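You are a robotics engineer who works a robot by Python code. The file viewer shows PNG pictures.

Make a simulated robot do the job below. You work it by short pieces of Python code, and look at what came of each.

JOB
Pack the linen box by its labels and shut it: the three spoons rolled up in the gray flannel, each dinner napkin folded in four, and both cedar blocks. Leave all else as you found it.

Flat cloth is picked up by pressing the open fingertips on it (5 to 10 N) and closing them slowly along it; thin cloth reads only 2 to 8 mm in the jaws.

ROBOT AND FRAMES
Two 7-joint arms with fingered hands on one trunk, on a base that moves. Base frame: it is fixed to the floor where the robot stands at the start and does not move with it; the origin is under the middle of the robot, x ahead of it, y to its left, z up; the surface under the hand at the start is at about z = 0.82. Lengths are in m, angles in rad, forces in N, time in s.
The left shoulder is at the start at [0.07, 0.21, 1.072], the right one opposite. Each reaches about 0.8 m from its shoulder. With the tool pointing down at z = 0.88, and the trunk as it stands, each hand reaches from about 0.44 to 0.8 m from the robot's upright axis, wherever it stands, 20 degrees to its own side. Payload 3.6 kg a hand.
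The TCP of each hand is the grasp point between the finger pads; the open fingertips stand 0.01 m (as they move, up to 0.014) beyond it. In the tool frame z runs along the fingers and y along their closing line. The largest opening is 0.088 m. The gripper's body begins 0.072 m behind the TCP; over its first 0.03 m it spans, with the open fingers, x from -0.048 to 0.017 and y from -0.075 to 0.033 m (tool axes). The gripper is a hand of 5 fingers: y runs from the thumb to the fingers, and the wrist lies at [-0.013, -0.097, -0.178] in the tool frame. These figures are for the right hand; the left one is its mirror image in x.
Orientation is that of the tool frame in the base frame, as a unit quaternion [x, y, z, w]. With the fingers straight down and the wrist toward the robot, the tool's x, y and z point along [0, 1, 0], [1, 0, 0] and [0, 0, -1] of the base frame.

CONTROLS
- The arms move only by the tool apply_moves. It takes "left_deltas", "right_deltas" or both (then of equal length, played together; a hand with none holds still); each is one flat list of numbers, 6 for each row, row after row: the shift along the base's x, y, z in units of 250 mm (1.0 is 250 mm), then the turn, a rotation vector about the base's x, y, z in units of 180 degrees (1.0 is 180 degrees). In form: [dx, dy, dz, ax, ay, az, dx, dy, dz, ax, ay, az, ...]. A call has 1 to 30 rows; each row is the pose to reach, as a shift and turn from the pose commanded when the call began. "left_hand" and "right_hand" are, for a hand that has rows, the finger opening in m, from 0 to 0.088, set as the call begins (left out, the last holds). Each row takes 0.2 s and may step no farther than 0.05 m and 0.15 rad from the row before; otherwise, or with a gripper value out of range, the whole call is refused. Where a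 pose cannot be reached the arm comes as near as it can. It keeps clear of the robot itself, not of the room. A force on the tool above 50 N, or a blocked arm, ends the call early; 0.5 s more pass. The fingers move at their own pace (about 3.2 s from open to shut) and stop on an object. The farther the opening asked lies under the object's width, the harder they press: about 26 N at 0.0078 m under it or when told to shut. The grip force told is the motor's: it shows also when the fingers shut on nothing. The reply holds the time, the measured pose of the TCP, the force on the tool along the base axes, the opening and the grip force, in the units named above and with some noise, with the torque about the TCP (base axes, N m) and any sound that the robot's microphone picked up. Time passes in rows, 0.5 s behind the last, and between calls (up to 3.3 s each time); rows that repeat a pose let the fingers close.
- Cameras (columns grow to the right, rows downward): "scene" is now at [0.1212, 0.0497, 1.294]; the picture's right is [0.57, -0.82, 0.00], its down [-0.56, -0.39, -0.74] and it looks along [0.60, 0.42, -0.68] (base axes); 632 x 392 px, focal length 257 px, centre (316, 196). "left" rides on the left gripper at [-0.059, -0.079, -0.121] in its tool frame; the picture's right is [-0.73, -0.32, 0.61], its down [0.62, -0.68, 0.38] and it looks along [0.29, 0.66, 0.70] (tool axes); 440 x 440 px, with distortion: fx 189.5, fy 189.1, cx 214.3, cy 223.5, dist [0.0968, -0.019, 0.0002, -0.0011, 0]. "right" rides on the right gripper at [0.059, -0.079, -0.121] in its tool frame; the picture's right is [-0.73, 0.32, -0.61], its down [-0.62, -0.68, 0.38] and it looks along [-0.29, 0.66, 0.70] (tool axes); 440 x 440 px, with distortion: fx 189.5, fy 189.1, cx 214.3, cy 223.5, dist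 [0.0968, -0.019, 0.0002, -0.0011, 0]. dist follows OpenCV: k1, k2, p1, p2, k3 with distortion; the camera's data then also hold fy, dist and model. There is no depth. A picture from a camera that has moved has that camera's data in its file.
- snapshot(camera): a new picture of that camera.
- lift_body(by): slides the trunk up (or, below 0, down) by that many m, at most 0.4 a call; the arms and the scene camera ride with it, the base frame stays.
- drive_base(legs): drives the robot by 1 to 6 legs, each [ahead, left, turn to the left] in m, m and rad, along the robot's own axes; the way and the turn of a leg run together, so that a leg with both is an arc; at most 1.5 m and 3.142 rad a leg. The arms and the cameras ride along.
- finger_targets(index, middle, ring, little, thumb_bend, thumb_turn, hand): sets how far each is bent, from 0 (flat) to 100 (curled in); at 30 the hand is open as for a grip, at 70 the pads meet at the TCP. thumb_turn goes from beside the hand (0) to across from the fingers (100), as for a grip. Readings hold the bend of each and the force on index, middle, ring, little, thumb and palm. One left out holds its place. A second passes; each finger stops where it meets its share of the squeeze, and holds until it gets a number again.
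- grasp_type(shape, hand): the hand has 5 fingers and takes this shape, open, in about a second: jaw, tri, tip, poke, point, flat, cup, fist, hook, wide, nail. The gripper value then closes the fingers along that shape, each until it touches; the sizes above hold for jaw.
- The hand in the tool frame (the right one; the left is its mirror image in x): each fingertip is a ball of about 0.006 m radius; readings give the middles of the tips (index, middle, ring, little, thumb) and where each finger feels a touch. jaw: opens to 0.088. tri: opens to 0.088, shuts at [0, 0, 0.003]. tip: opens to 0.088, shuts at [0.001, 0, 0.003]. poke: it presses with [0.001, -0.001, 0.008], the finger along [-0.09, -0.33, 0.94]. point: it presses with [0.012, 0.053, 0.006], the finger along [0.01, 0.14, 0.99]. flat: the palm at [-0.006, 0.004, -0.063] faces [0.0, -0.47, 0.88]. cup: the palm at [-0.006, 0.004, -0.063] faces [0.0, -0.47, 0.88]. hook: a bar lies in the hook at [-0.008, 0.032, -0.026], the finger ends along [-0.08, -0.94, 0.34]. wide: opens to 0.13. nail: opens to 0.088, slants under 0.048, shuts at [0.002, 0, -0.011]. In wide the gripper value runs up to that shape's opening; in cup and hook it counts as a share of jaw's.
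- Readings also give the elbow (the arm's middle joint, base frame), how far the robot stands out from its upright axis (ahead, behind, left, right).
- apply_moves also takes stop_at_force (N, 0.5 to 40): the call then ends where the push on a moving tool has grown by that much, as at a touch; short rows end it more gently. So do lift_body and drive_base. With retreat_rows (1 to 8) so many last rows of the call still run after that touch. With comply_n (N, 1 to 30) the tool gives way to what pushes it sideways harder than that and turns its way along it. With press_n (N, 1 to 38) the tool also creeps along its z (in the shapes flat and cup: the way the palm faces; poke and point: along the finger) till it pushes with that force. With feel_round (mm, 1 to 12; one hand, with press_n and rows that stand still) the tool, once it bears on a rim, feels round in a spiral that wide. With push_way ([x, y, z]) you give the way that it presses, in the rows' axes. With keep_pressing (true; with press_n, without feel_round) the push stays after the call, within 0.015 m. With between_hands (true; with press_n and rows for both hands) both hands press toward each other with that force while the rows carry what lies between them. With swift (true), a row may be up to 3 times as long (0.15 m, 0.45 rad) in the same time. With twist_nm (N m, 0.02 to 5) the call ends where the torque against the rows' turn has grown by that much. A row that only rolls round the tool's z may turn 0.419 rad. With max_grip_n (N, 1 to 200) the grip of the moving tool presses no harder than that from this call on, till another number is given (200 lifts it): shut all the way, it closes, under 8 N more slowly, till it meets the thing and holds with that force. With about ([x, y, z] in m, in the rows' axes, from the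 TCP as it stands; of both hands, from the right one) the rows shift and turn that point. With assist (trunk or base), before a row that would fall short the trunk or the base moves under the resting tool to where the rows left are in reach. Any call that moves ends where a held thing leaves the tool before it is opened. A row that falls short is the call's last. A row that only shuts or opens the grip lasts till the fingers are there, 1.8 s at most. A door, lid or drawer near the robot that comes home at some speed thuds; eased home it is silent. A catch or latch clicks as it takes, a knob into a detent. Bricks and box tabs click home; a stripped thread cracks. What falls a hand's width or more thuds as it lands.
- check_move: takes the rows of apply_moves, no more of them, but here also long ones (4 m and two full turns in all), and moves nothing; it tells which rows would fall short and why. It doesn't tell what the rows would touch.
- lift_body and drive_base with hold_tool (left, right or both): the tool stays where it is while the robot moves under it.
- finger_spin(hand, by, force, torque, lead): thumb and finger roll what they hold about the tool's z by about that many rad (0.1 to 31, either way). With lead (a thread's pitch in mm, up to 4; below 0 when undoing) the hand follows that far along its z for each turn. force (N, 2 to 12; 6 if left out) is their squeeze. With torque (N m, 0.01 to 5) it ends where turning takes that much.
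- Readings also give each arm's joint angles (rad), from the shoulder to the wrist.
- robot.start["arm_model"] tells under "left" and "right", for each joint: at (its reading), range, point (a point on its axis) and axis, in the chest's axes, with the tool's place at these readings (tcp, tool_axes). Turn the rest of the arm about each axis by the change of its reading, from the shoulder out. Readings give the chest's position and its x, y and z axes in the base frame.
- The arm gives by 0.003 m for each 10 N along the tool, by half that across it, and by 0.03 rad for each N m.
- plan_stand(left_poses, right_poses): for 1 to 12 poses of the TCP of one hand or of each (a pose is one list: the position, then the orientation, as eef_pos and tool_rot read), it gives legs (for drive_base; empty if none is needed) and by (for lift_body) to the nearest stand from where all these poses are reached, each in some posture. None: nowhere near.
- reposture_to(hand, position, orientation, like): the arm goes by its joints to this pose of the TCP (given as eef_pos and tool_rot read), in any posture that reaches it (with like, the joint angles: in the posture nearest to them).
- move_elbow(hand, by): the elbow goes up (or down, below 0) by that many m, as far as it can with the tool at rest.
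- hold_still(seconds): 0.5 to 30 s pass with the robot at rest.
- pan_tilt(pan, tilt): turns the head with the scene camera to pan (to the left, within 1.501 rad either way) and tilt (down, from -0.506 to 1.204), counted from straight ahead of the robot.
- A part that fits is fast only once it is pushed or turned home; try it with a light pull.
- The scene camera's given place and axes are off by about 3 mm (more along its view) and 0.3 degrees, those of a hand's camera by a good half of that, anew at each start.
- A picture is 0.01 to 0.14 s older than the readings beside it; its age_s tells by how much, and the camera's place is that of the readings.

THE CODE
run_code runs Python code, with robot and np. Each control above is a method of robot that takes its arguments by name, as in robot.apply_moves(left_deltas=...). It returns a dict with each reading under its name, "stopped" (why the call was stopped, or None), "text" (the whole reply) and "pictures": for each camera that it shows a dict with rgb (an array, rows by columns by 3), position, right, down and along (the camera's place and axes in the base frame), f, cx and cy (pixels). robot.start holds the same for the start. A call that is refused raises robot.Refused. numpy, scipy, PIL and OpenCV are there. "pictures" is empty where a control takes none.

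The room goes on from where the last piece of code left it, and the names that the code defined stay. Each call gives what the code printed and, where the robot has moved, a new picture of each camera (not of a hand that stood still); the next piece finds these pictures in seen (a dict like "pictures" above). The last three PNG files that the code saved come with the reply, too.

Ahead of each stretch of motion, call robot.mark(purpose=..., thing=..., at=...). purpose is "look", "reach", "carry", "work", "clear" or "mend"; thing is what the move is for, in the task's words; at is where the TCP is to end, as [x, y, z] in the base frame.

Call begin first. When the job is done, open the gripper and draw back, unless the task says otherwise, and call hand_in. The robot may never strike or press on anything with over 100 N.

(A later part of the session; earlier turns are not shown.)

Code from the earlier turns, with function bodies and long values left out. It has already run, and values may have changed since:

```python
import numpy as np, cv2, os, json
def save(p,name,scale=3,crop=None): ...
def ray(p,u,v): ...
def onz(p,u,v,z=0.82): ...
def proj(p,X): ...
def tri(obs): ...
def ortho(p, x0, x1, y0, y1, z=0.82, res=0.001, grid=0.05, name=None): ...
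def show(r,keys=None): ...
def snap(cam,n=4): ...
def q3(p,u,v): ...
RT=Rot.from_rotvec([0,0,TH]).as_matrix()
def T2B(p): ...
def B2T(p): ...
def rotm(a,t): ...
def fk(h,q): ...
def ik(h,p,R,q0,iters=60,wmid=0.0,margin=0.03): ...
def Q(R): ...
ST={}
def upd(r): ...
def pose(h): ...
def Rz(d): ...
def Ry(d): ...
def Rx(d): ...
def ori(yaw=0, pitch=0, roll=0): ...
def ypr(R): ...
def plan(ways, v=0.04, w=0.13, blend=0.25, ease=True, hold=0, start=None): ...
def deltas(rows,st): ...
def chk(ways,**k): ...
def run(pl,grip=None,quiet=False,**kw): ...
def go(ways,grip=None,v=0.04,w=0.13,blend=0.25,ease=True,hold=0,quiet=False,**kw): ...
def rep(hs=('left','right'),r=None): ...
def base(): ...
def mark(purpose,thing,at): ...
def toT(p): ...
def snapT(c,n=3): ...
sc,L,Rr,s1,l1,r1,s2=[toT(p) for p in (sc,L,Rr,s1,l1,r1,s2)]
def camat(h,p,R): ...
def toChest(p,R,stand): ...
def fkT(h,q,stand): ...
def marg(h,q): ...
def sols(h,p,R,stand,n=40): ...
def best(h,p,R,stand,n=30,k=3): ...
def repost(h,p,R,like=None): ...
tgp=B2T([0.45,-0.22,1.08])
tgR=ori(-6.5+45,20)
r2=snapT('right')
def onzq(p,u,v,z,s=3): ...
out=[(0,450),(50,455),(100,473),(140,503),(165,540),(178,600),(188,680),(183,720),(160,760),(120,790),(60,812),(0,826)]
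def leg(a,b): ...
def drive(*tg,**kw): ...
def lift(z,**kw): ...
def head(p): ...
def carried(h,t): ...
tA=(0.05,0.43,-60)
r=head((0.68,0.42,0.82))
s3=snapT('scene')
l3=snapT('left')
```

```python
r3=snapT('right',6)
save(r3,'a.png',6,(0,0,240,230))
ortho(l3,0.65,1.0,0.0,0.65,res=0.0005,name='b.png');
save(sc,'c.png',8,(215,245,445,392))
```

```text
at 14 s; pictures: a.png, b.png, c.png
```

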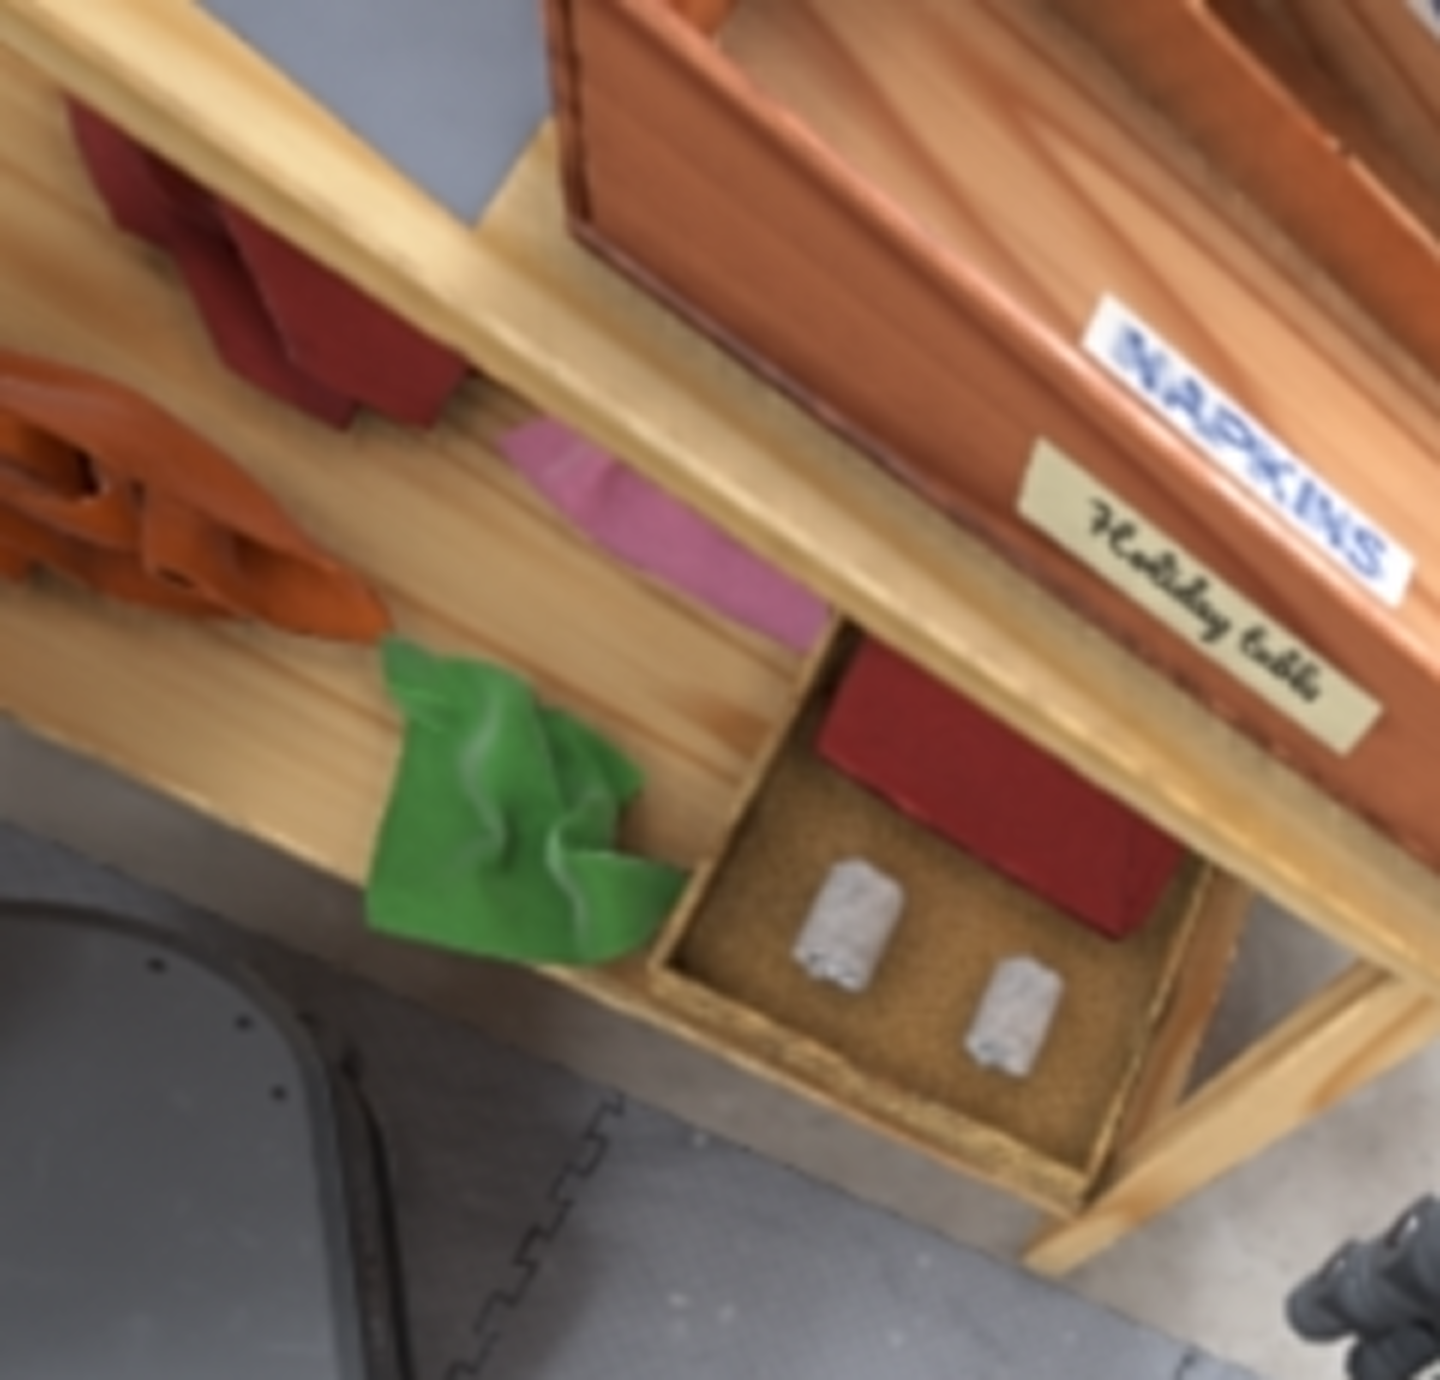

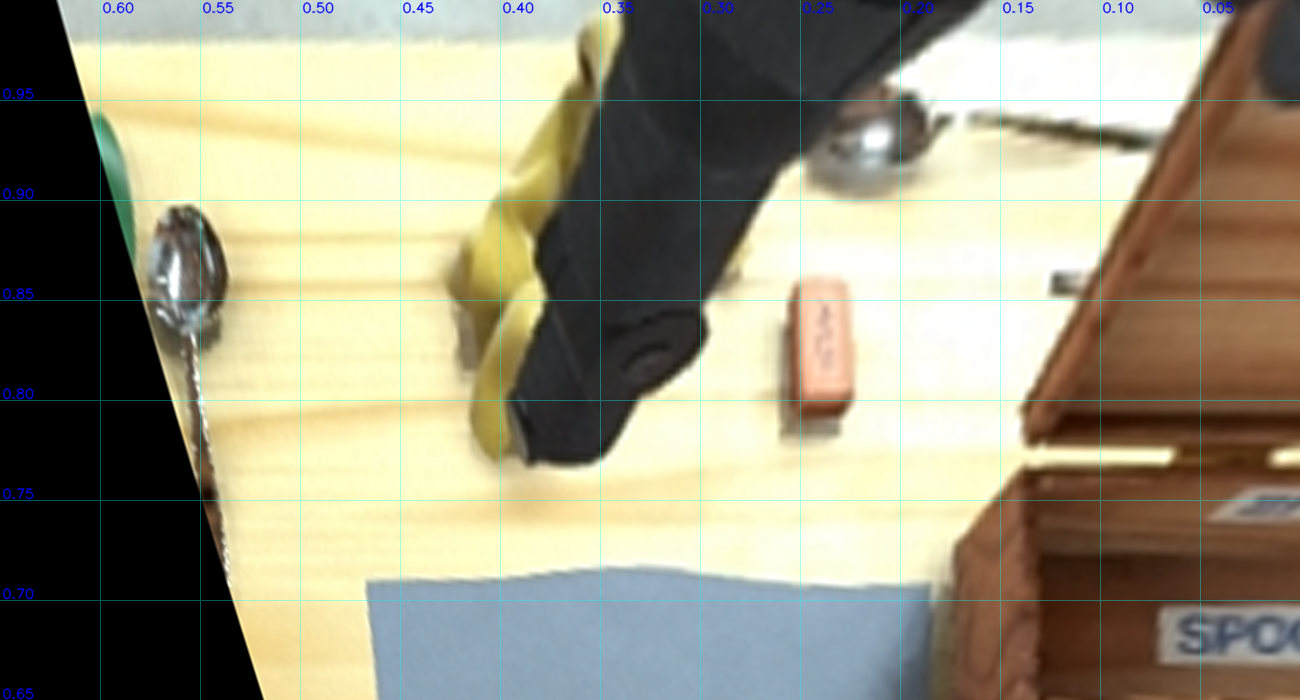

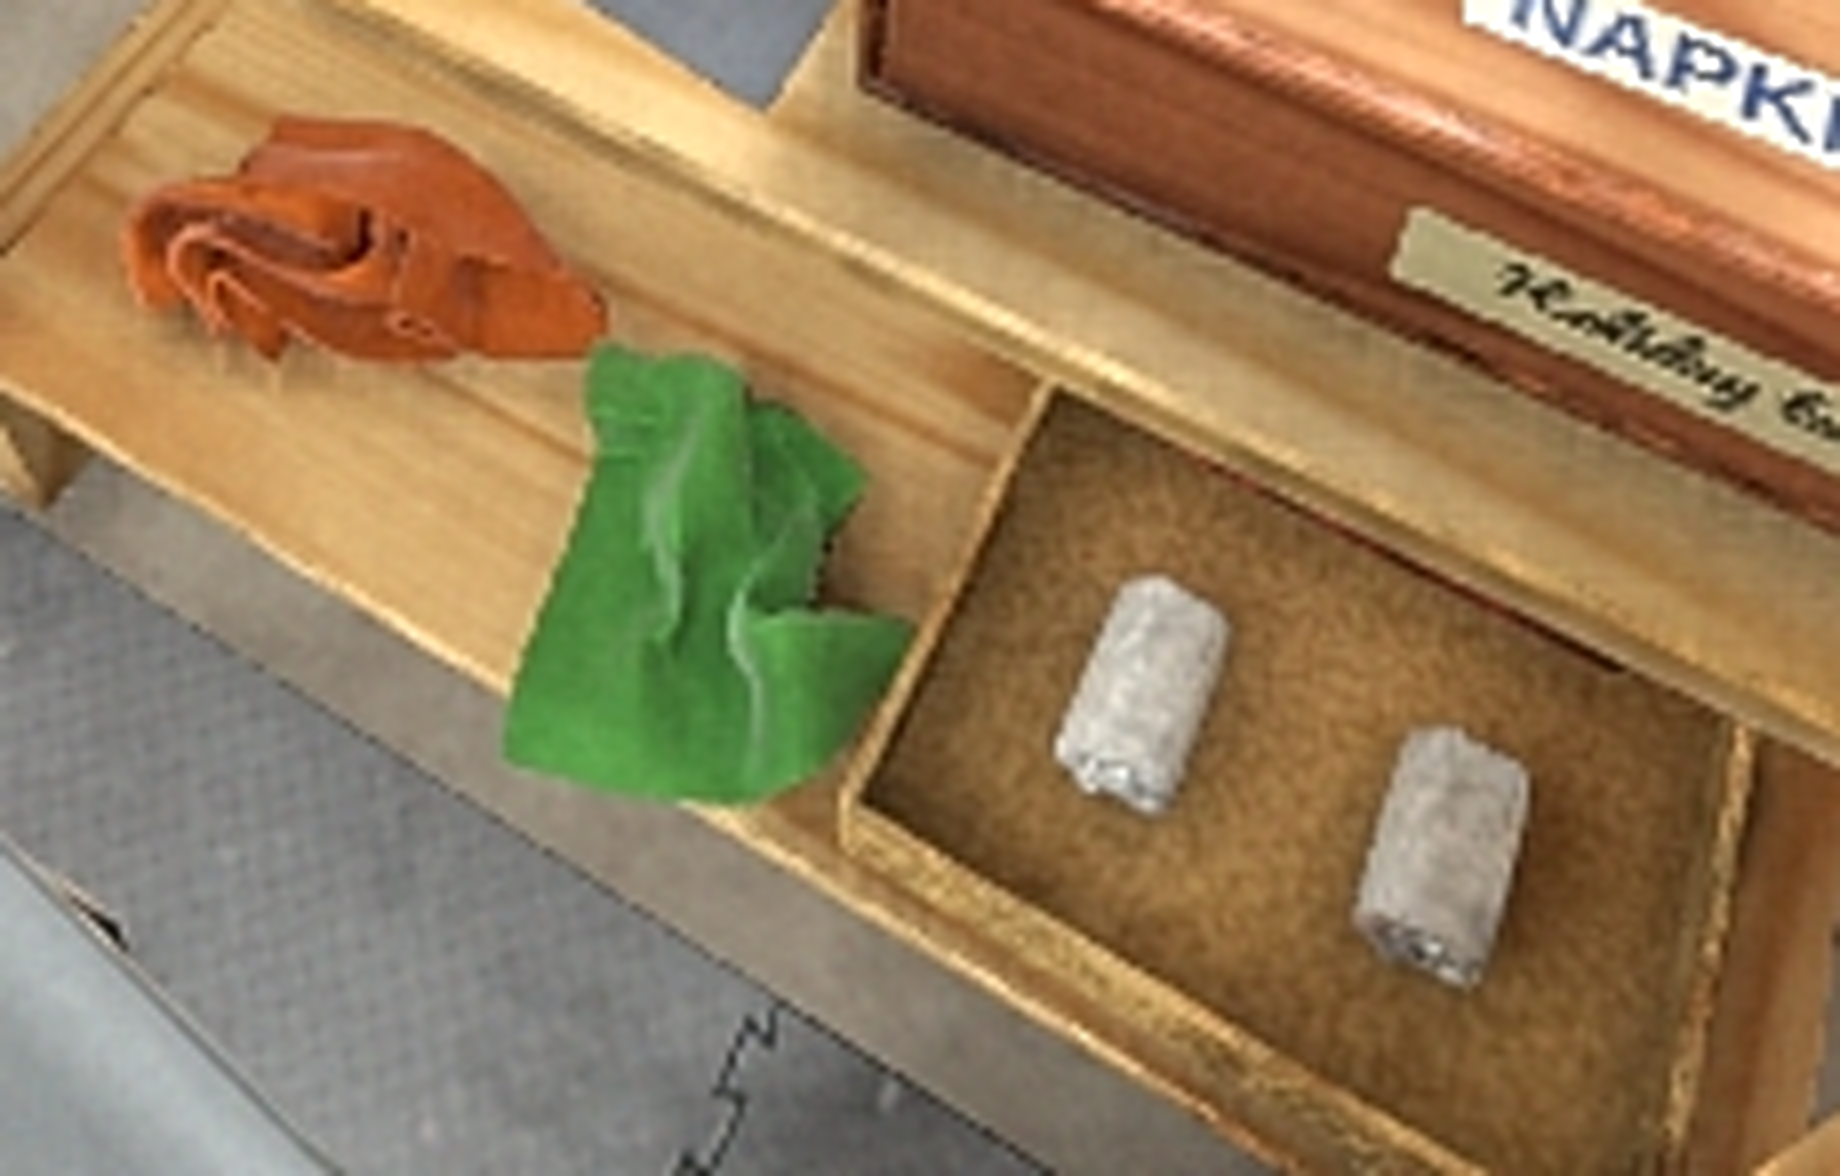

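```python
dz=base()[3]-1.13
w=[((0.72,0.52,1.0+dz),ori(-85,0,8)),((0.785,0.556,0.90+dz),ori(-90,0,12)),((0.785,0.556,0.83+dz),ori(-90,0,12))]
chk({'left':w})
st=(*base()[:3],1.13)
for p,R in w: print(p);best('left',np.array(p)-[0,0,dz],R,st,k=4)
print('lamp',onz(r3,205,385,0.02))
```

```text
left hand would fall short: row 6, 7 (row 6: joint 1, 6 at its end (1 is at the shoulder); short by 0.011 m and 0.017 rad; another posture of the arm reaches the last pose; with assist the robot looks for a place from which the rows are in reach)
left fingertips at the last pose, as now bent (base frame): [[0.717, 0.592, 1.023], [0.731, 0.593, 1.025], [0.744, 0.594, 1.031], [0.753, 0.598, 1.049], [0.71, 0.691, 1.025]]
(0.72, 0.52, 1.1968)
    [1.1, 2.19, -1.3, 1.58, 2.39, -1.05, -1.24] m 0.36 el [0.43 0.72 1.2 ]
    [0.73, 2.26, -1.25, 1.58, -0.38, 0.92, 1.65] m 0.31 el [0.43 0.69 1.26]
    [-0.07, 2.44, -1.3, 1.58, -2.47, -1.01, -2.24] m 0.12 el [0.46 0.56 1.34]
    [-0.13, 2.45, -1.31, 1.58, 0.73, 1.04, 0.86] m 0.11 el [0.47 0.55 1.34]
(0.785, 0.556, 1.0968)
    [0.25, 1.99, -1.32, 1.16, 0.23, 0.96, 0.99] m 0.45 el [0.51 0.63 1.22]
    [1.34, 1.95, -1.67, 1.16, -0.69, 1.06, 1.48] m 0.35 el [0.48 0.69 1.14]
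    [-0.23, 2.05, -1.23, 1.16, -2.45, -1.06, -2.4] m 0.35 el [0.53 0.58 1.24]
    [1.41, 1.95, -1.7, 1.16, 2.4, -1.08, -1.64] m 0.33 el [0.48 0.69 1.14]
(0.785, 0.556, 1.0268000000000002)
    [0.58, 1.82, -1.54, 1.08, 0.07, 0.89, 0.99] m 0.52 el [0.52 0.64 1.17]
    [1.46, 1.87, -1.99, 1.08, -0.52, 0.95, 1.3] m 0.47 el [0.49 0.68 1.12]
    [-0.53, 1.92, -1.05, 1.08, -2.29, -1.05, -2.52] m 0.37 el [0.55 0.57 1.19]
    [1.52, 1.88, -2.01, 1.08, 2.58, -0.96, -1.82] m 0.28 el [0.49 0.68 1.12]
lamp [-0.5005 -0.7932  0.02  ]
at 14 s; pictures: scene
```

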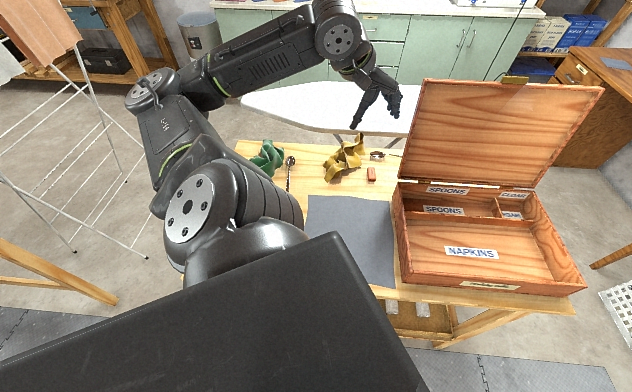

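```python
tgp=np.array([0.775,0.556,0.93+dz]);tgR=ori(-90,0,12)
pc,Rc=toChest(tgp,tgR,base());qg,e,a=ik('left',pc,Rc,[1.41,1.95,-1.7,1.2,2.4,-1.08,-1.64]);print(qg.round(2),e,a)
q0=np.array(ST['left_joint angles']);ok=True
for t in np.linspace(0,1,9):
    P,R,pts=fkT('left',q0+(qg-q0)*t,base());print(P.round(2),pts[5].round(2),pts[3].round(2))
    if P[0]>0.68 and P[1]<0.28: ok=False
if ok:
    mark('reach','first spoon',[0.775,0.556,0.93])
    r=repost('left',tgp,tgR,qg)
    l4=snapT('left')
    r=lift(1.13)
    l5=snapT('left');s5=snapT('scene')
    save(l4,'a.png',3);save(l5,'b.png',3)
```

```text
[ 1.38  2.01 -1.58  1.24  2.35 -1.12 -1.56] 2.4064983516447366e-05 0.00010616982654564357
[0.6  0.31 1.21] [0.56 0.4  1.39] [0.5  0.67 1.28]
[0.59 0.28 1.19] [0.59 0.37 1.37] [0.52 0.64 1.28]
[0.59 0.26 1.18] [0.61 0.34 1.36] [0.54 0.61 1.29]
[0.61 0.26 1.17] [0.64 0.32 1.36] [0.54 0.6  1.32]
[0.65 0.28 1.17] [0.67 0.34 1.37] [0.54 0.6  1.34]
[0.69 0.32 1.18] [0.71 0.38 1.37] [0.53 0.62 1.37]
[0.74 0.39 1.18] [0.74 0.46 1.37] [0.51 0.64 1.38]
[0.77 0.47 1.17] [0.76 0.55 1.35] [0.49 0.67 1.37]
[0.77 0.56 1.13] [0.75 0.65 1.3 ] [0.46 0.7  1.34]
t 18.2 stopped None []
left [0.7762 0.5554 1.1268] ypr [-89.9  -0.2  11.9] F [ 0.6 -0.6 -0.4] w 0.0877 gf 0.1 ff [0.0, 0.0, 0.1, 0.0, 0.0, 0.1] q [-1.04, 1.08, 1.37, 1.25, 1.84, -1.4, -1.39] el [0.46 0.7  1.26]
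t 21.1 stopped None []
left [0.7747 0.5559 0.9305] ypr [-89.9  -0.2  11.9] F [ 0.8  0.1 -0.4] w 0.0877 gf 0.2 ff [0.0, 0.1, 0.0, 0.1, 0.0, 0.0] q [-1.04, 1.08, 1.37, 1.26, 1.84, -1.4, -1.39] el [0.46 0.7  1.06]
right [ 0.0754 -0.0701  0.8841] ypr [-15.6  20.3   0. ] F [-0.6 -0.  -0.6] w 0.0878 gf 0.1 ff [0.0, 0.0, 0.0, 0.0, 0.0, 0.0] q [1.78, 1.04, -1.98, 2.0, 1.52, -1.03, 0.17] el [-0.23 -0.01  1.15]
base [  0.047   0.43  -60.759   1.131]
at 21 s; pictures: scene, right, left, a.png, b.png
```

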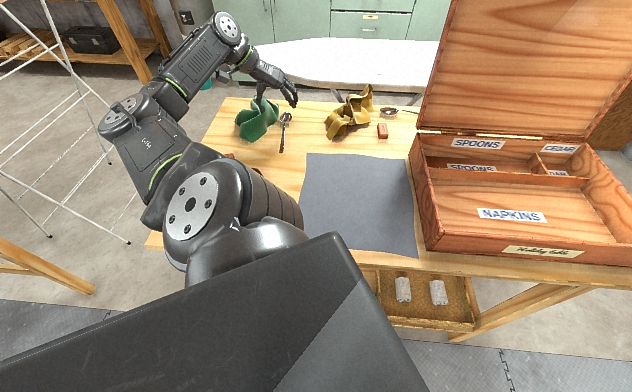

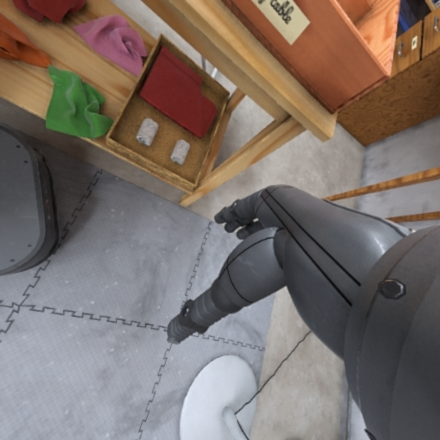

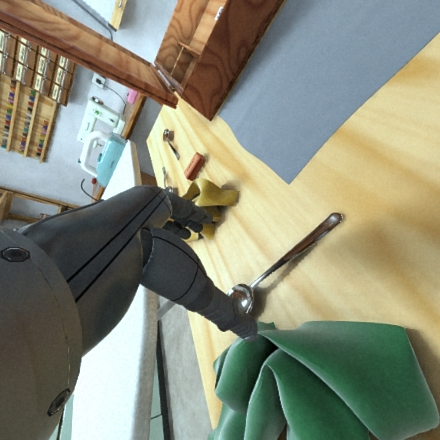

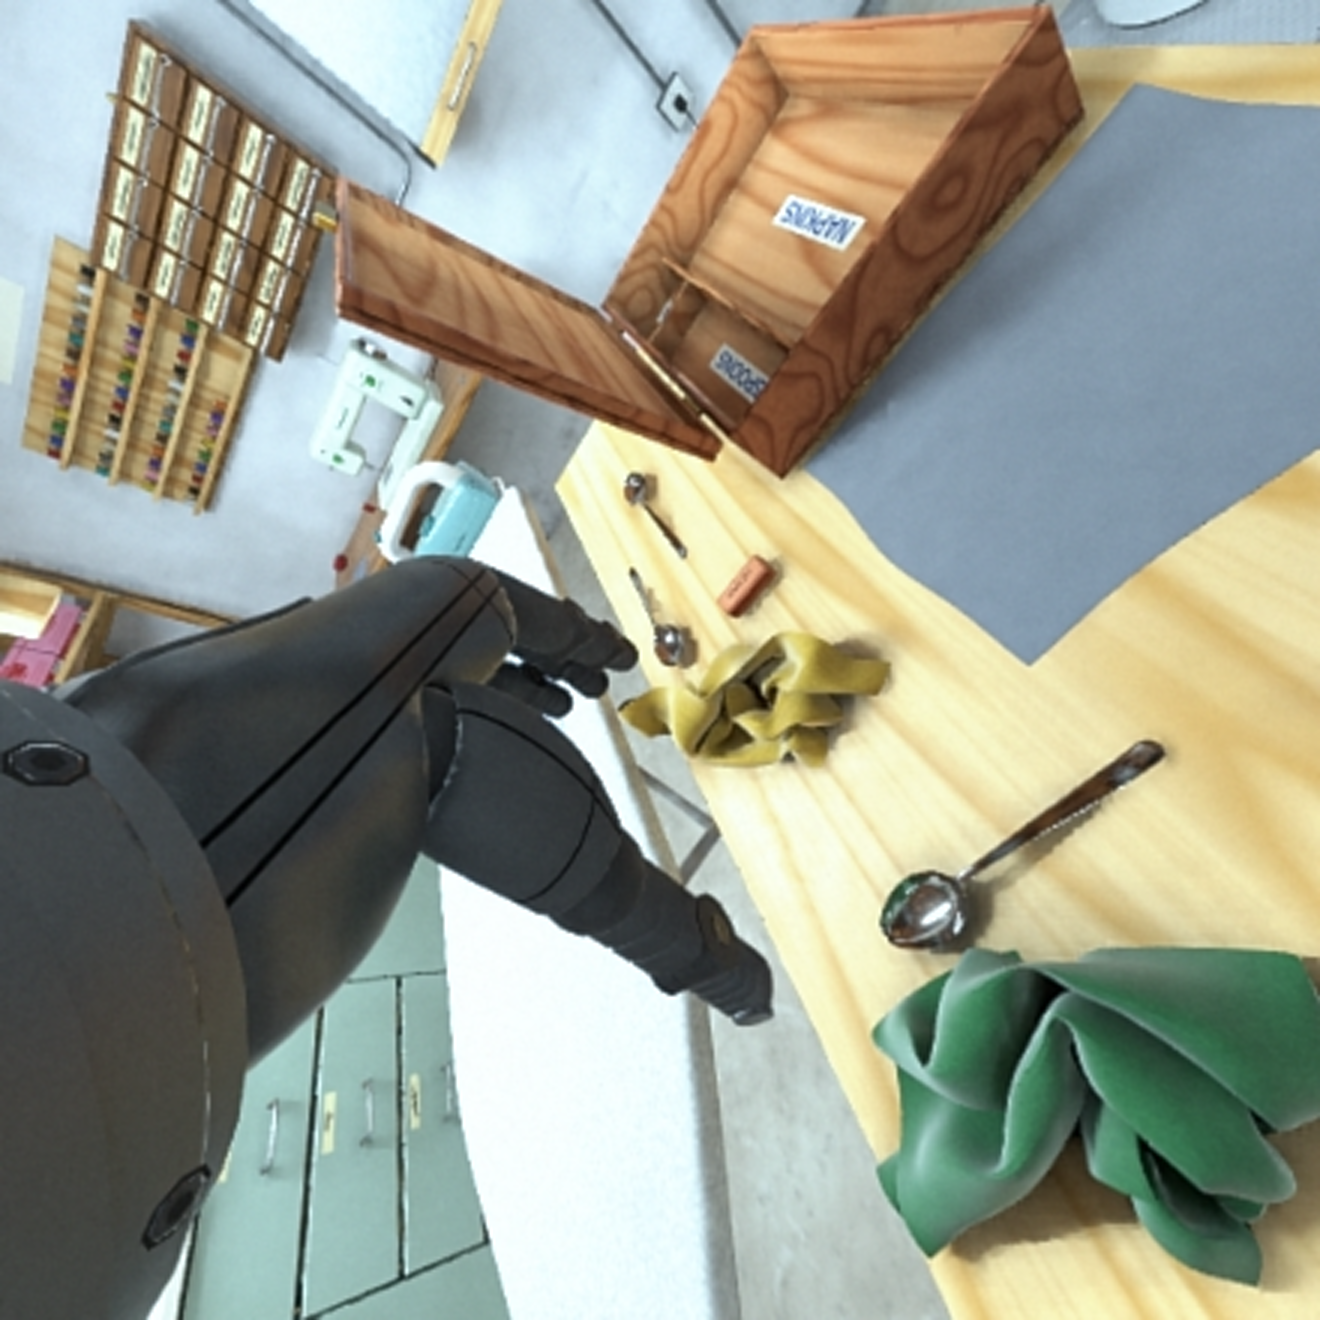

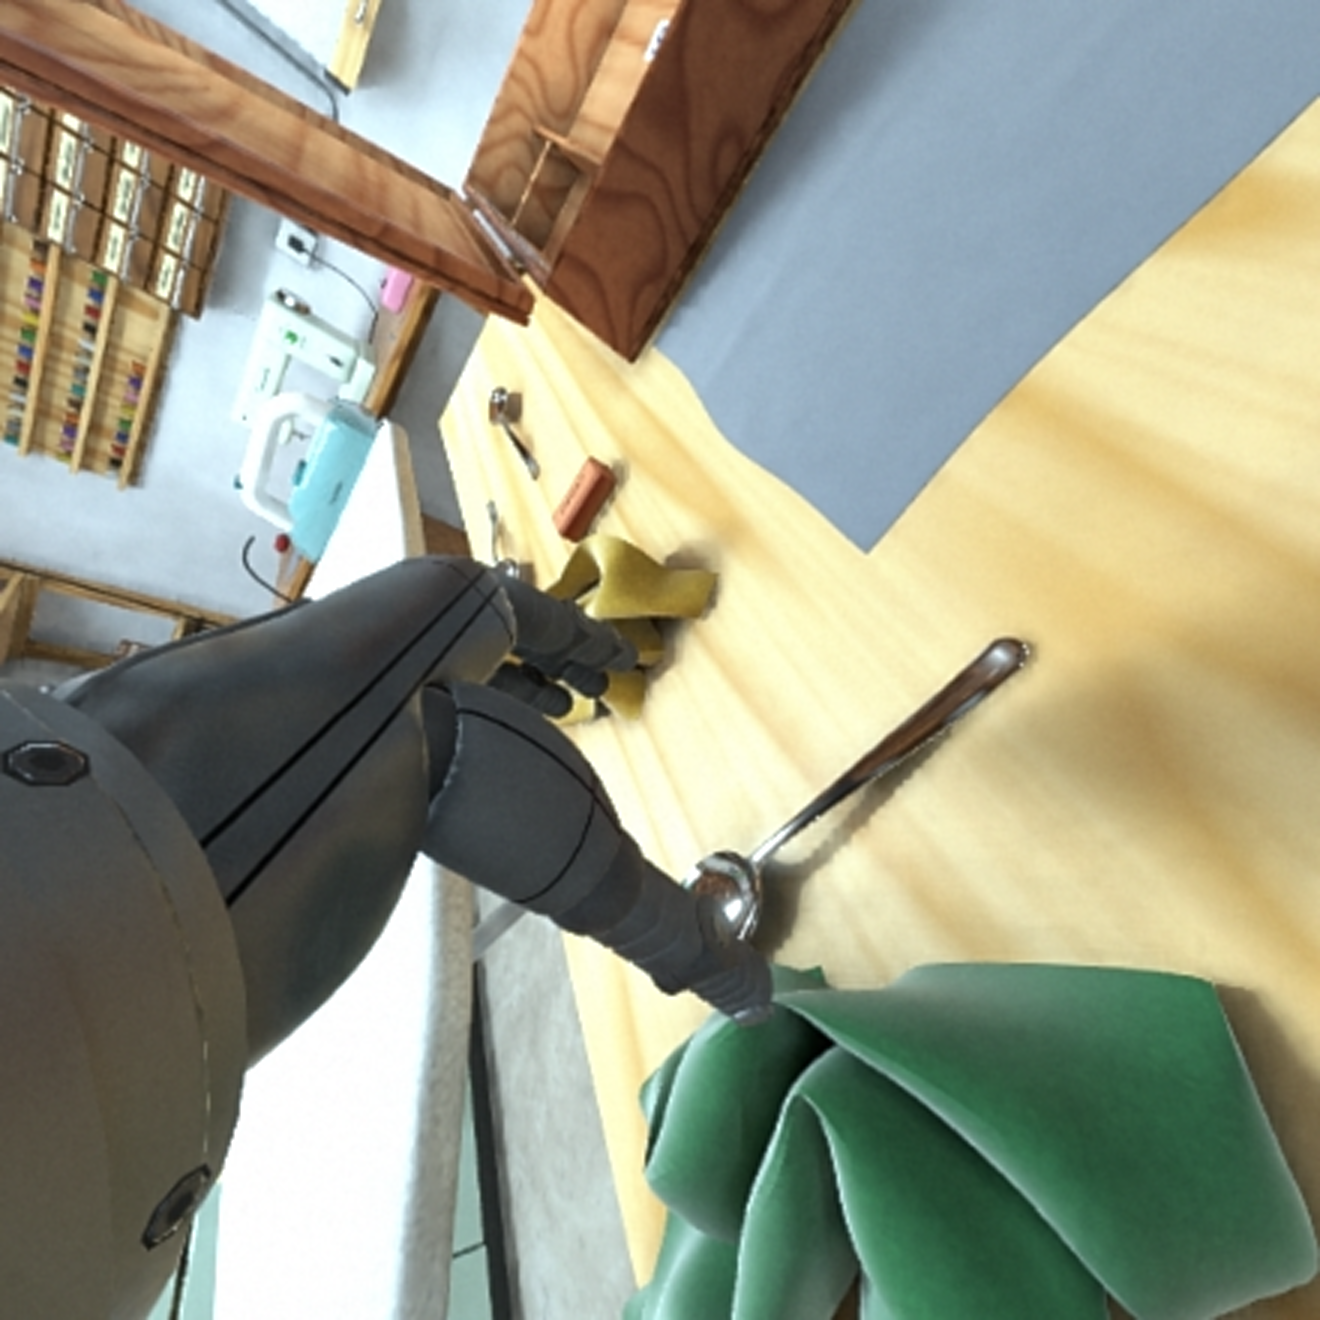

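```python
print('sp1 tail',tri([q3(l4,1162,747),q3(l5,1027,645),q3(s1,816,613)]))
print('sp1 neck',tri([q3(l4,964,877),q3(l5,754,860),q3(l3,706,1283),q3(s3,868,503)]))
print('sp1 bowl',tri([q3(l4,922,910),q3(l3,668,1272),q3(s3,871,483)]))
print('sp2 tail',tri([q3(l4,632,569),q3(l5,493,502)]),onzq(l4,632,569,0.823))
print('sp2 bowl',tri([q3(l4,670,642),q3(s3,1132,462),q3(l1,758,481)]))
print('sp3 tail',tri([q3(l4,683,556),q3(l5,536,477),q3(l3,691,730)]))
print('sp3 bowl',tri([q3(l4,636,487),q3(l5,500,403)]),onzq(l4,636,487,0.833))
print('lid bottom back corner',tri([q3(l4,714,459),q3(l5,527,324)]))
print('iron board end',tri([q3(l4,515,487),q3(l5,403,428)]), 'iron top',tri([q3(l4,430,463),q3(l5,285,395)]))
ortho(l5,0.65,0.95,0.45,0.7,z=0.83,res=0.0003,grid=0.02,name='a.png');
ortho(l4,0.7,1.0,-0.1,0.35,z=0.83,res=0.0004,grid=0.02,name='b.png');
chk({'left':[((0.79,0.553,0.83),ori(-92,0,8))]})
```

```text
sp1 tail (array([0.6956, 0.5413, 0.8225]), [0.0021921885436994035, 0.0003638381359078153, 0.0021784054146628718])
sp1 neck (array([0.8172, 0.5486, 0.8382]), [0.001847018307373168, 0.002342769189997289, 0.0008359820103145154, 0.004771950702454586])
sp1 bowl (array([0.851 , 0.5516, 0.8372]), [0.0024866165087612507, 0.00012759098442796974, 0.0023636777131247127])
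sp2 tail (array([0.9267, 0.0497, 0.8184]), [0.0007747014801215647, 0.0007747014801216104]) [0.9248 0.0564 0.823 ]
sp2 bowl (array([0.916 , 0.219 , 0.8395]), [0.0017380295723546065, 0.0014080498322636107, 0.00039396675843492824])
sp3 tail (array([0.8558, 0.1244, 0.8238]), [0.0010806077397128306, 0.000724191898809433, 0.00045107418001373844])
sp3 bowl (array([ 0.8537, -0.0335,  0.8324]), [0.0011042927477661049, 0.0011042927477661385]) [ 0.8545 -0.0323  0.833 ]
lid bottom back corner (array([0.7478, 0.1682, 0.9016]), [3.594666154380165e-05, 3.5946661543856775e-05])
iron board end (array([ 1.0452, -0.3607,  0.8418]), [0.0011494461794779877, 0.00114944617947787]) iron top (array([ 1.0685, -0.3319,  0.9898]), [0.002038174195635324, 0.002038174195635337])
every row is in reach
left fingertips at the last pose, as now bent (base frame): [[0.722, 0.59, 0.826], [0.736, 0.59, 0.827], [0.749, 0.591, 0.832], [0.76, 0.594, 0.85], [0.719, 0.689, 0.828]]
at 21 s; pictures: scene, a.png, b.png
```

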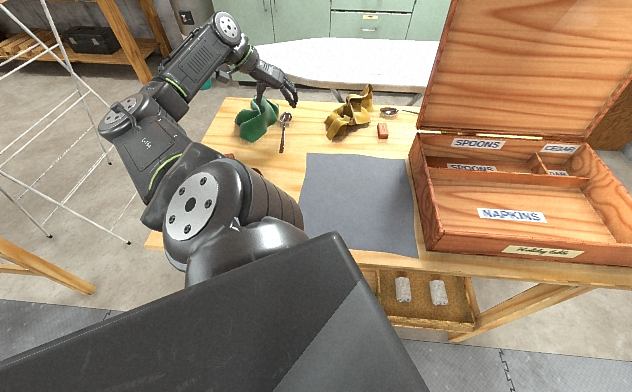

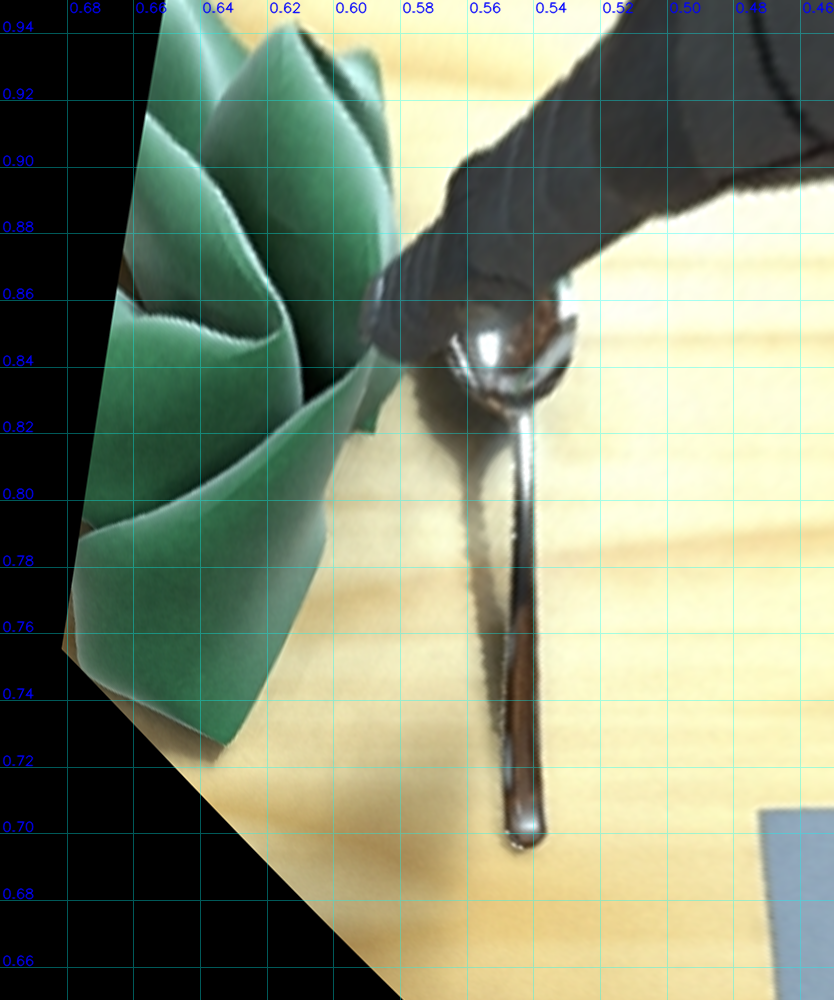

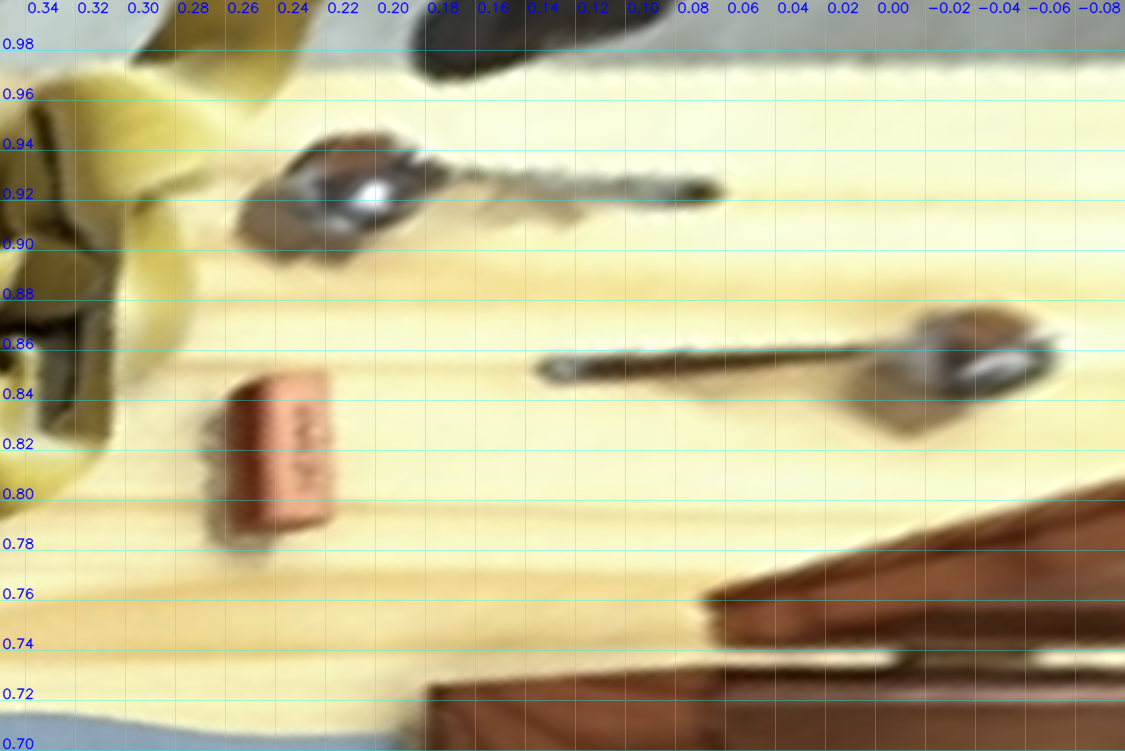

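```python
R1=ori(-88,0,8)
mark('reach','first spoon',[0.785,0.545,0.835])
r=go({'left':[((0.785,0.545,0.875),R1),((0.785,0.545,0.835),R1)]},grip={'left':0.04},v=[0.02,0.012])
def grip(g,n=1,**kw):
    return run({h:[pose(h)]*n for h in g},grip=g,**kw)
l6=snapT('left',2);save(l6,'a.png',3)
```

```text
t 23.5 stopped None ["left joints allow a turn about the tool's z of: [0.349, -2.269]"]
left [0.7848 0.5455 0.8344] ypr [-88.2   0.2   8.1] F [ 0.4 -0.2  0.4] w 0.04 gf 0.0 ff [0.0, 0.1, 0.1, 0.1, 0.0, 0.1] q [-0.9, 1.13, 0.97, 1.07, 1.95, -1.23, -1.51] el [0.48 0.68 1.04]
at 23 s; pictures: scene, left, a.png
```

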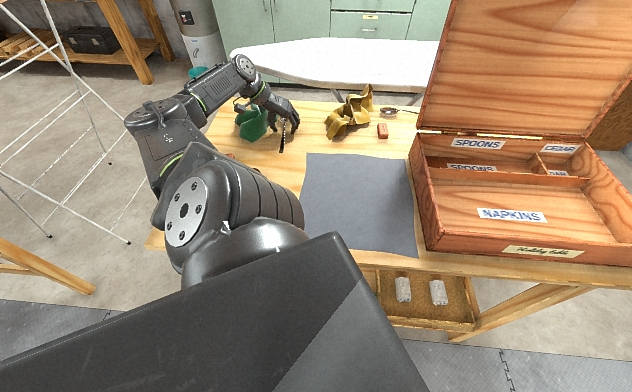

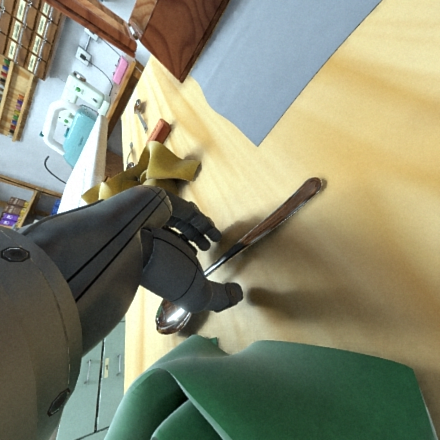

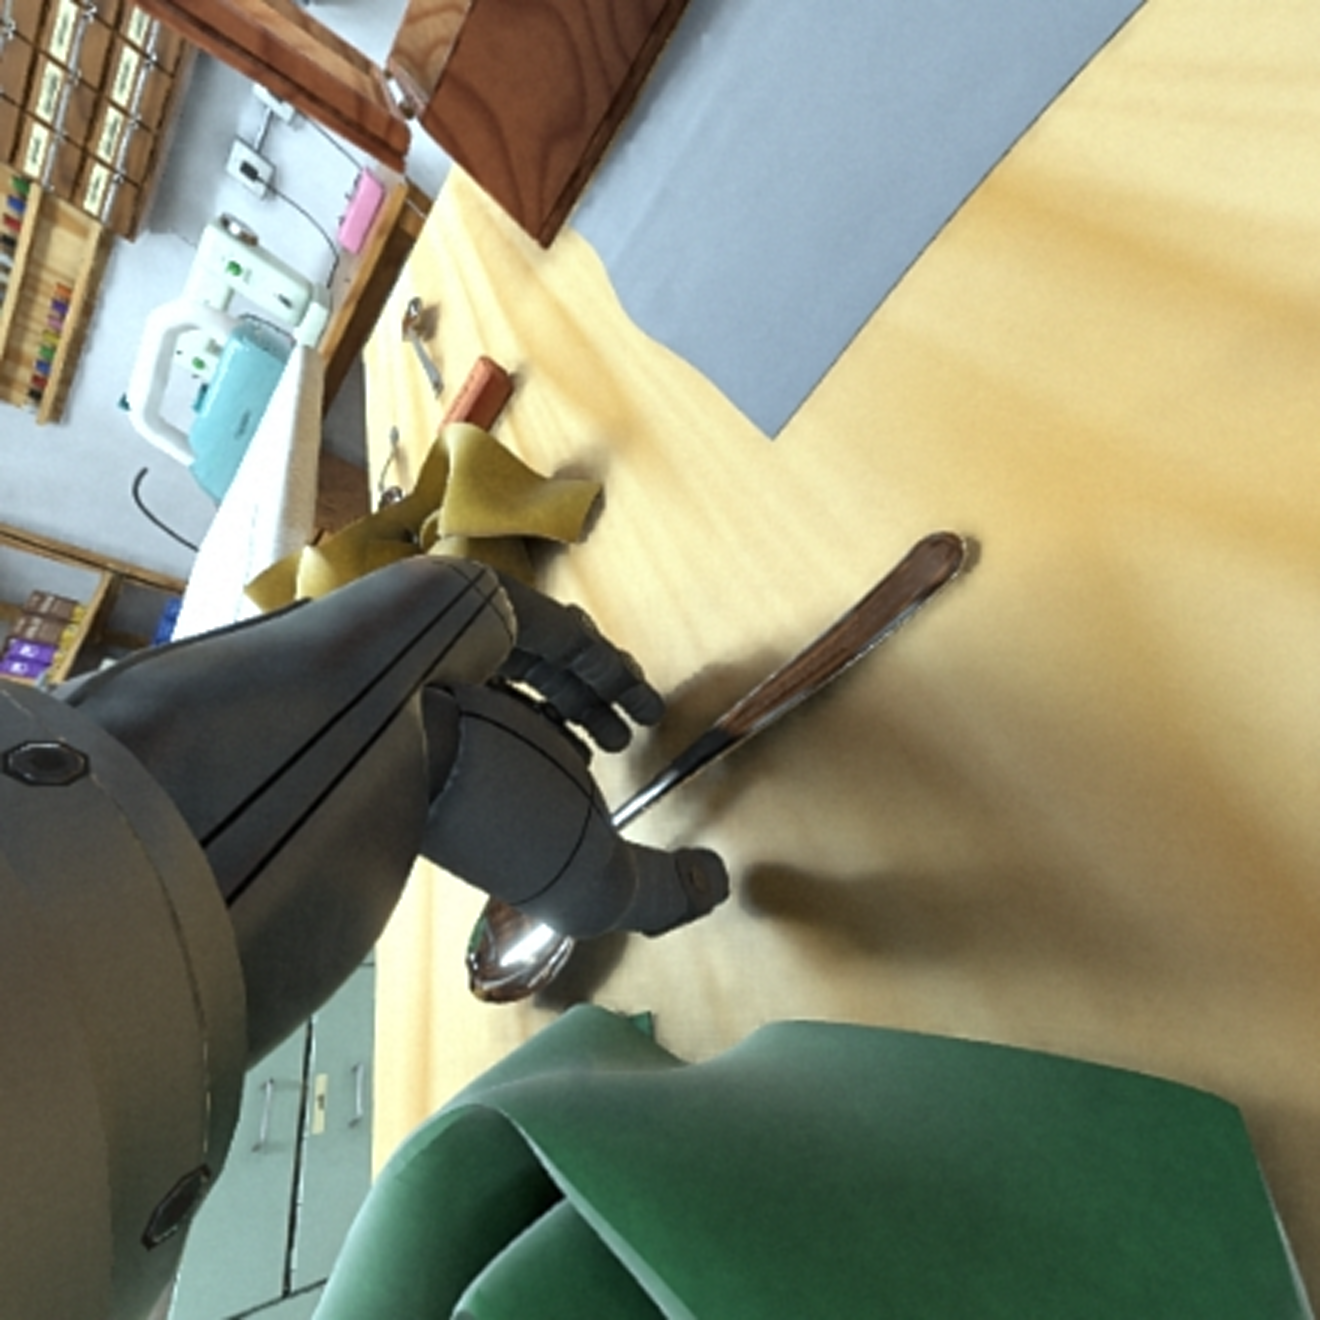

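```python
def onv(p,u,v,vv):
    o,d=ray(p,(u+.5)/3-.5,(v+.5)/3-.5);return o+d*(vv-o[1])/d[1]
for vv in (0.543,0.546): print([onv(l6,u,v,vv).round(4) for u,v in [(950,548),(730,738),(680,775),(620,820)]])
p,R=pose('left')
r=run({'left':[(p-[0,0,0.002],R)]*6},grip={'left':0.0},max_grip_n=14)
print(ST['left_fingertips'])
```

```text
[array([0.6984, 0.543 , 0.8266]), array([0.7657, 0.543 , 0.8252]), array([0.7836, 0.543 , 0.8275]), array([0.8069, 0.543 , 0.8303])]
[array([0.6987, 0.546 , 0.8312]), array([0.7635, 0.546 , 0.8299]), array([0.7806, 0.546 , 0.832 ]), array([0.8031, 0.546 , 0.8347])]
t 25.2 stopped None ["left joints allow a turn about the tool's z of: [0.524, -2.269]"]
left [0.7848 0.5452 0.8325] ypr [-88.2   0.2   8. ] F [ 0.2 -0.4  0.1] w 0.0 gf 14.1 ff [0.1, 0.1, 0.4, 0.0, 0.0, 0.1] q [-0.89, 1.13, 0.96, 1.07, 1.95, -1.22, -1.51] el [0.48 0.68 1.04]
[[-0.0045, 0.0007, 0.0036], [0.0092, 0.0051, 0.0034], [0.0229, 0.0019, 0.0009], [0.0358, 0.0026, -0.0102], [-0.0005, -0.0093, 0.0015]]
at 25 s; pictures: scene, left
```

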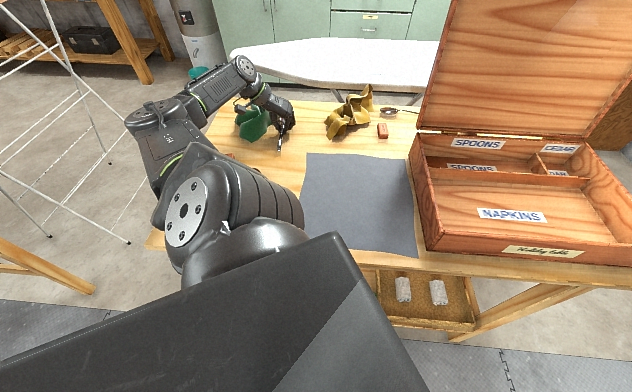

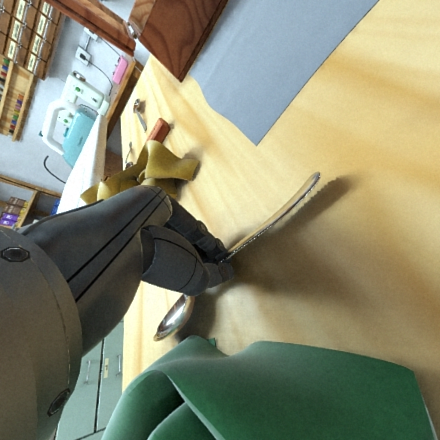

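```python
l7=snapT('left',4);s7=snapT('scene',4);save(l7,'a.png',5,(110,140,370,370));save(s7,'b.png',10,(230,80,340,175))
print(tri([(l7,318,173),(s7,277.5,151)]))
```

```text
(array([0.6928, 0.548 , 0.834 ]), [0.0035743450583375787, 0.0035743450583375328])
at 25 s; pictures: a.png, b.png
```

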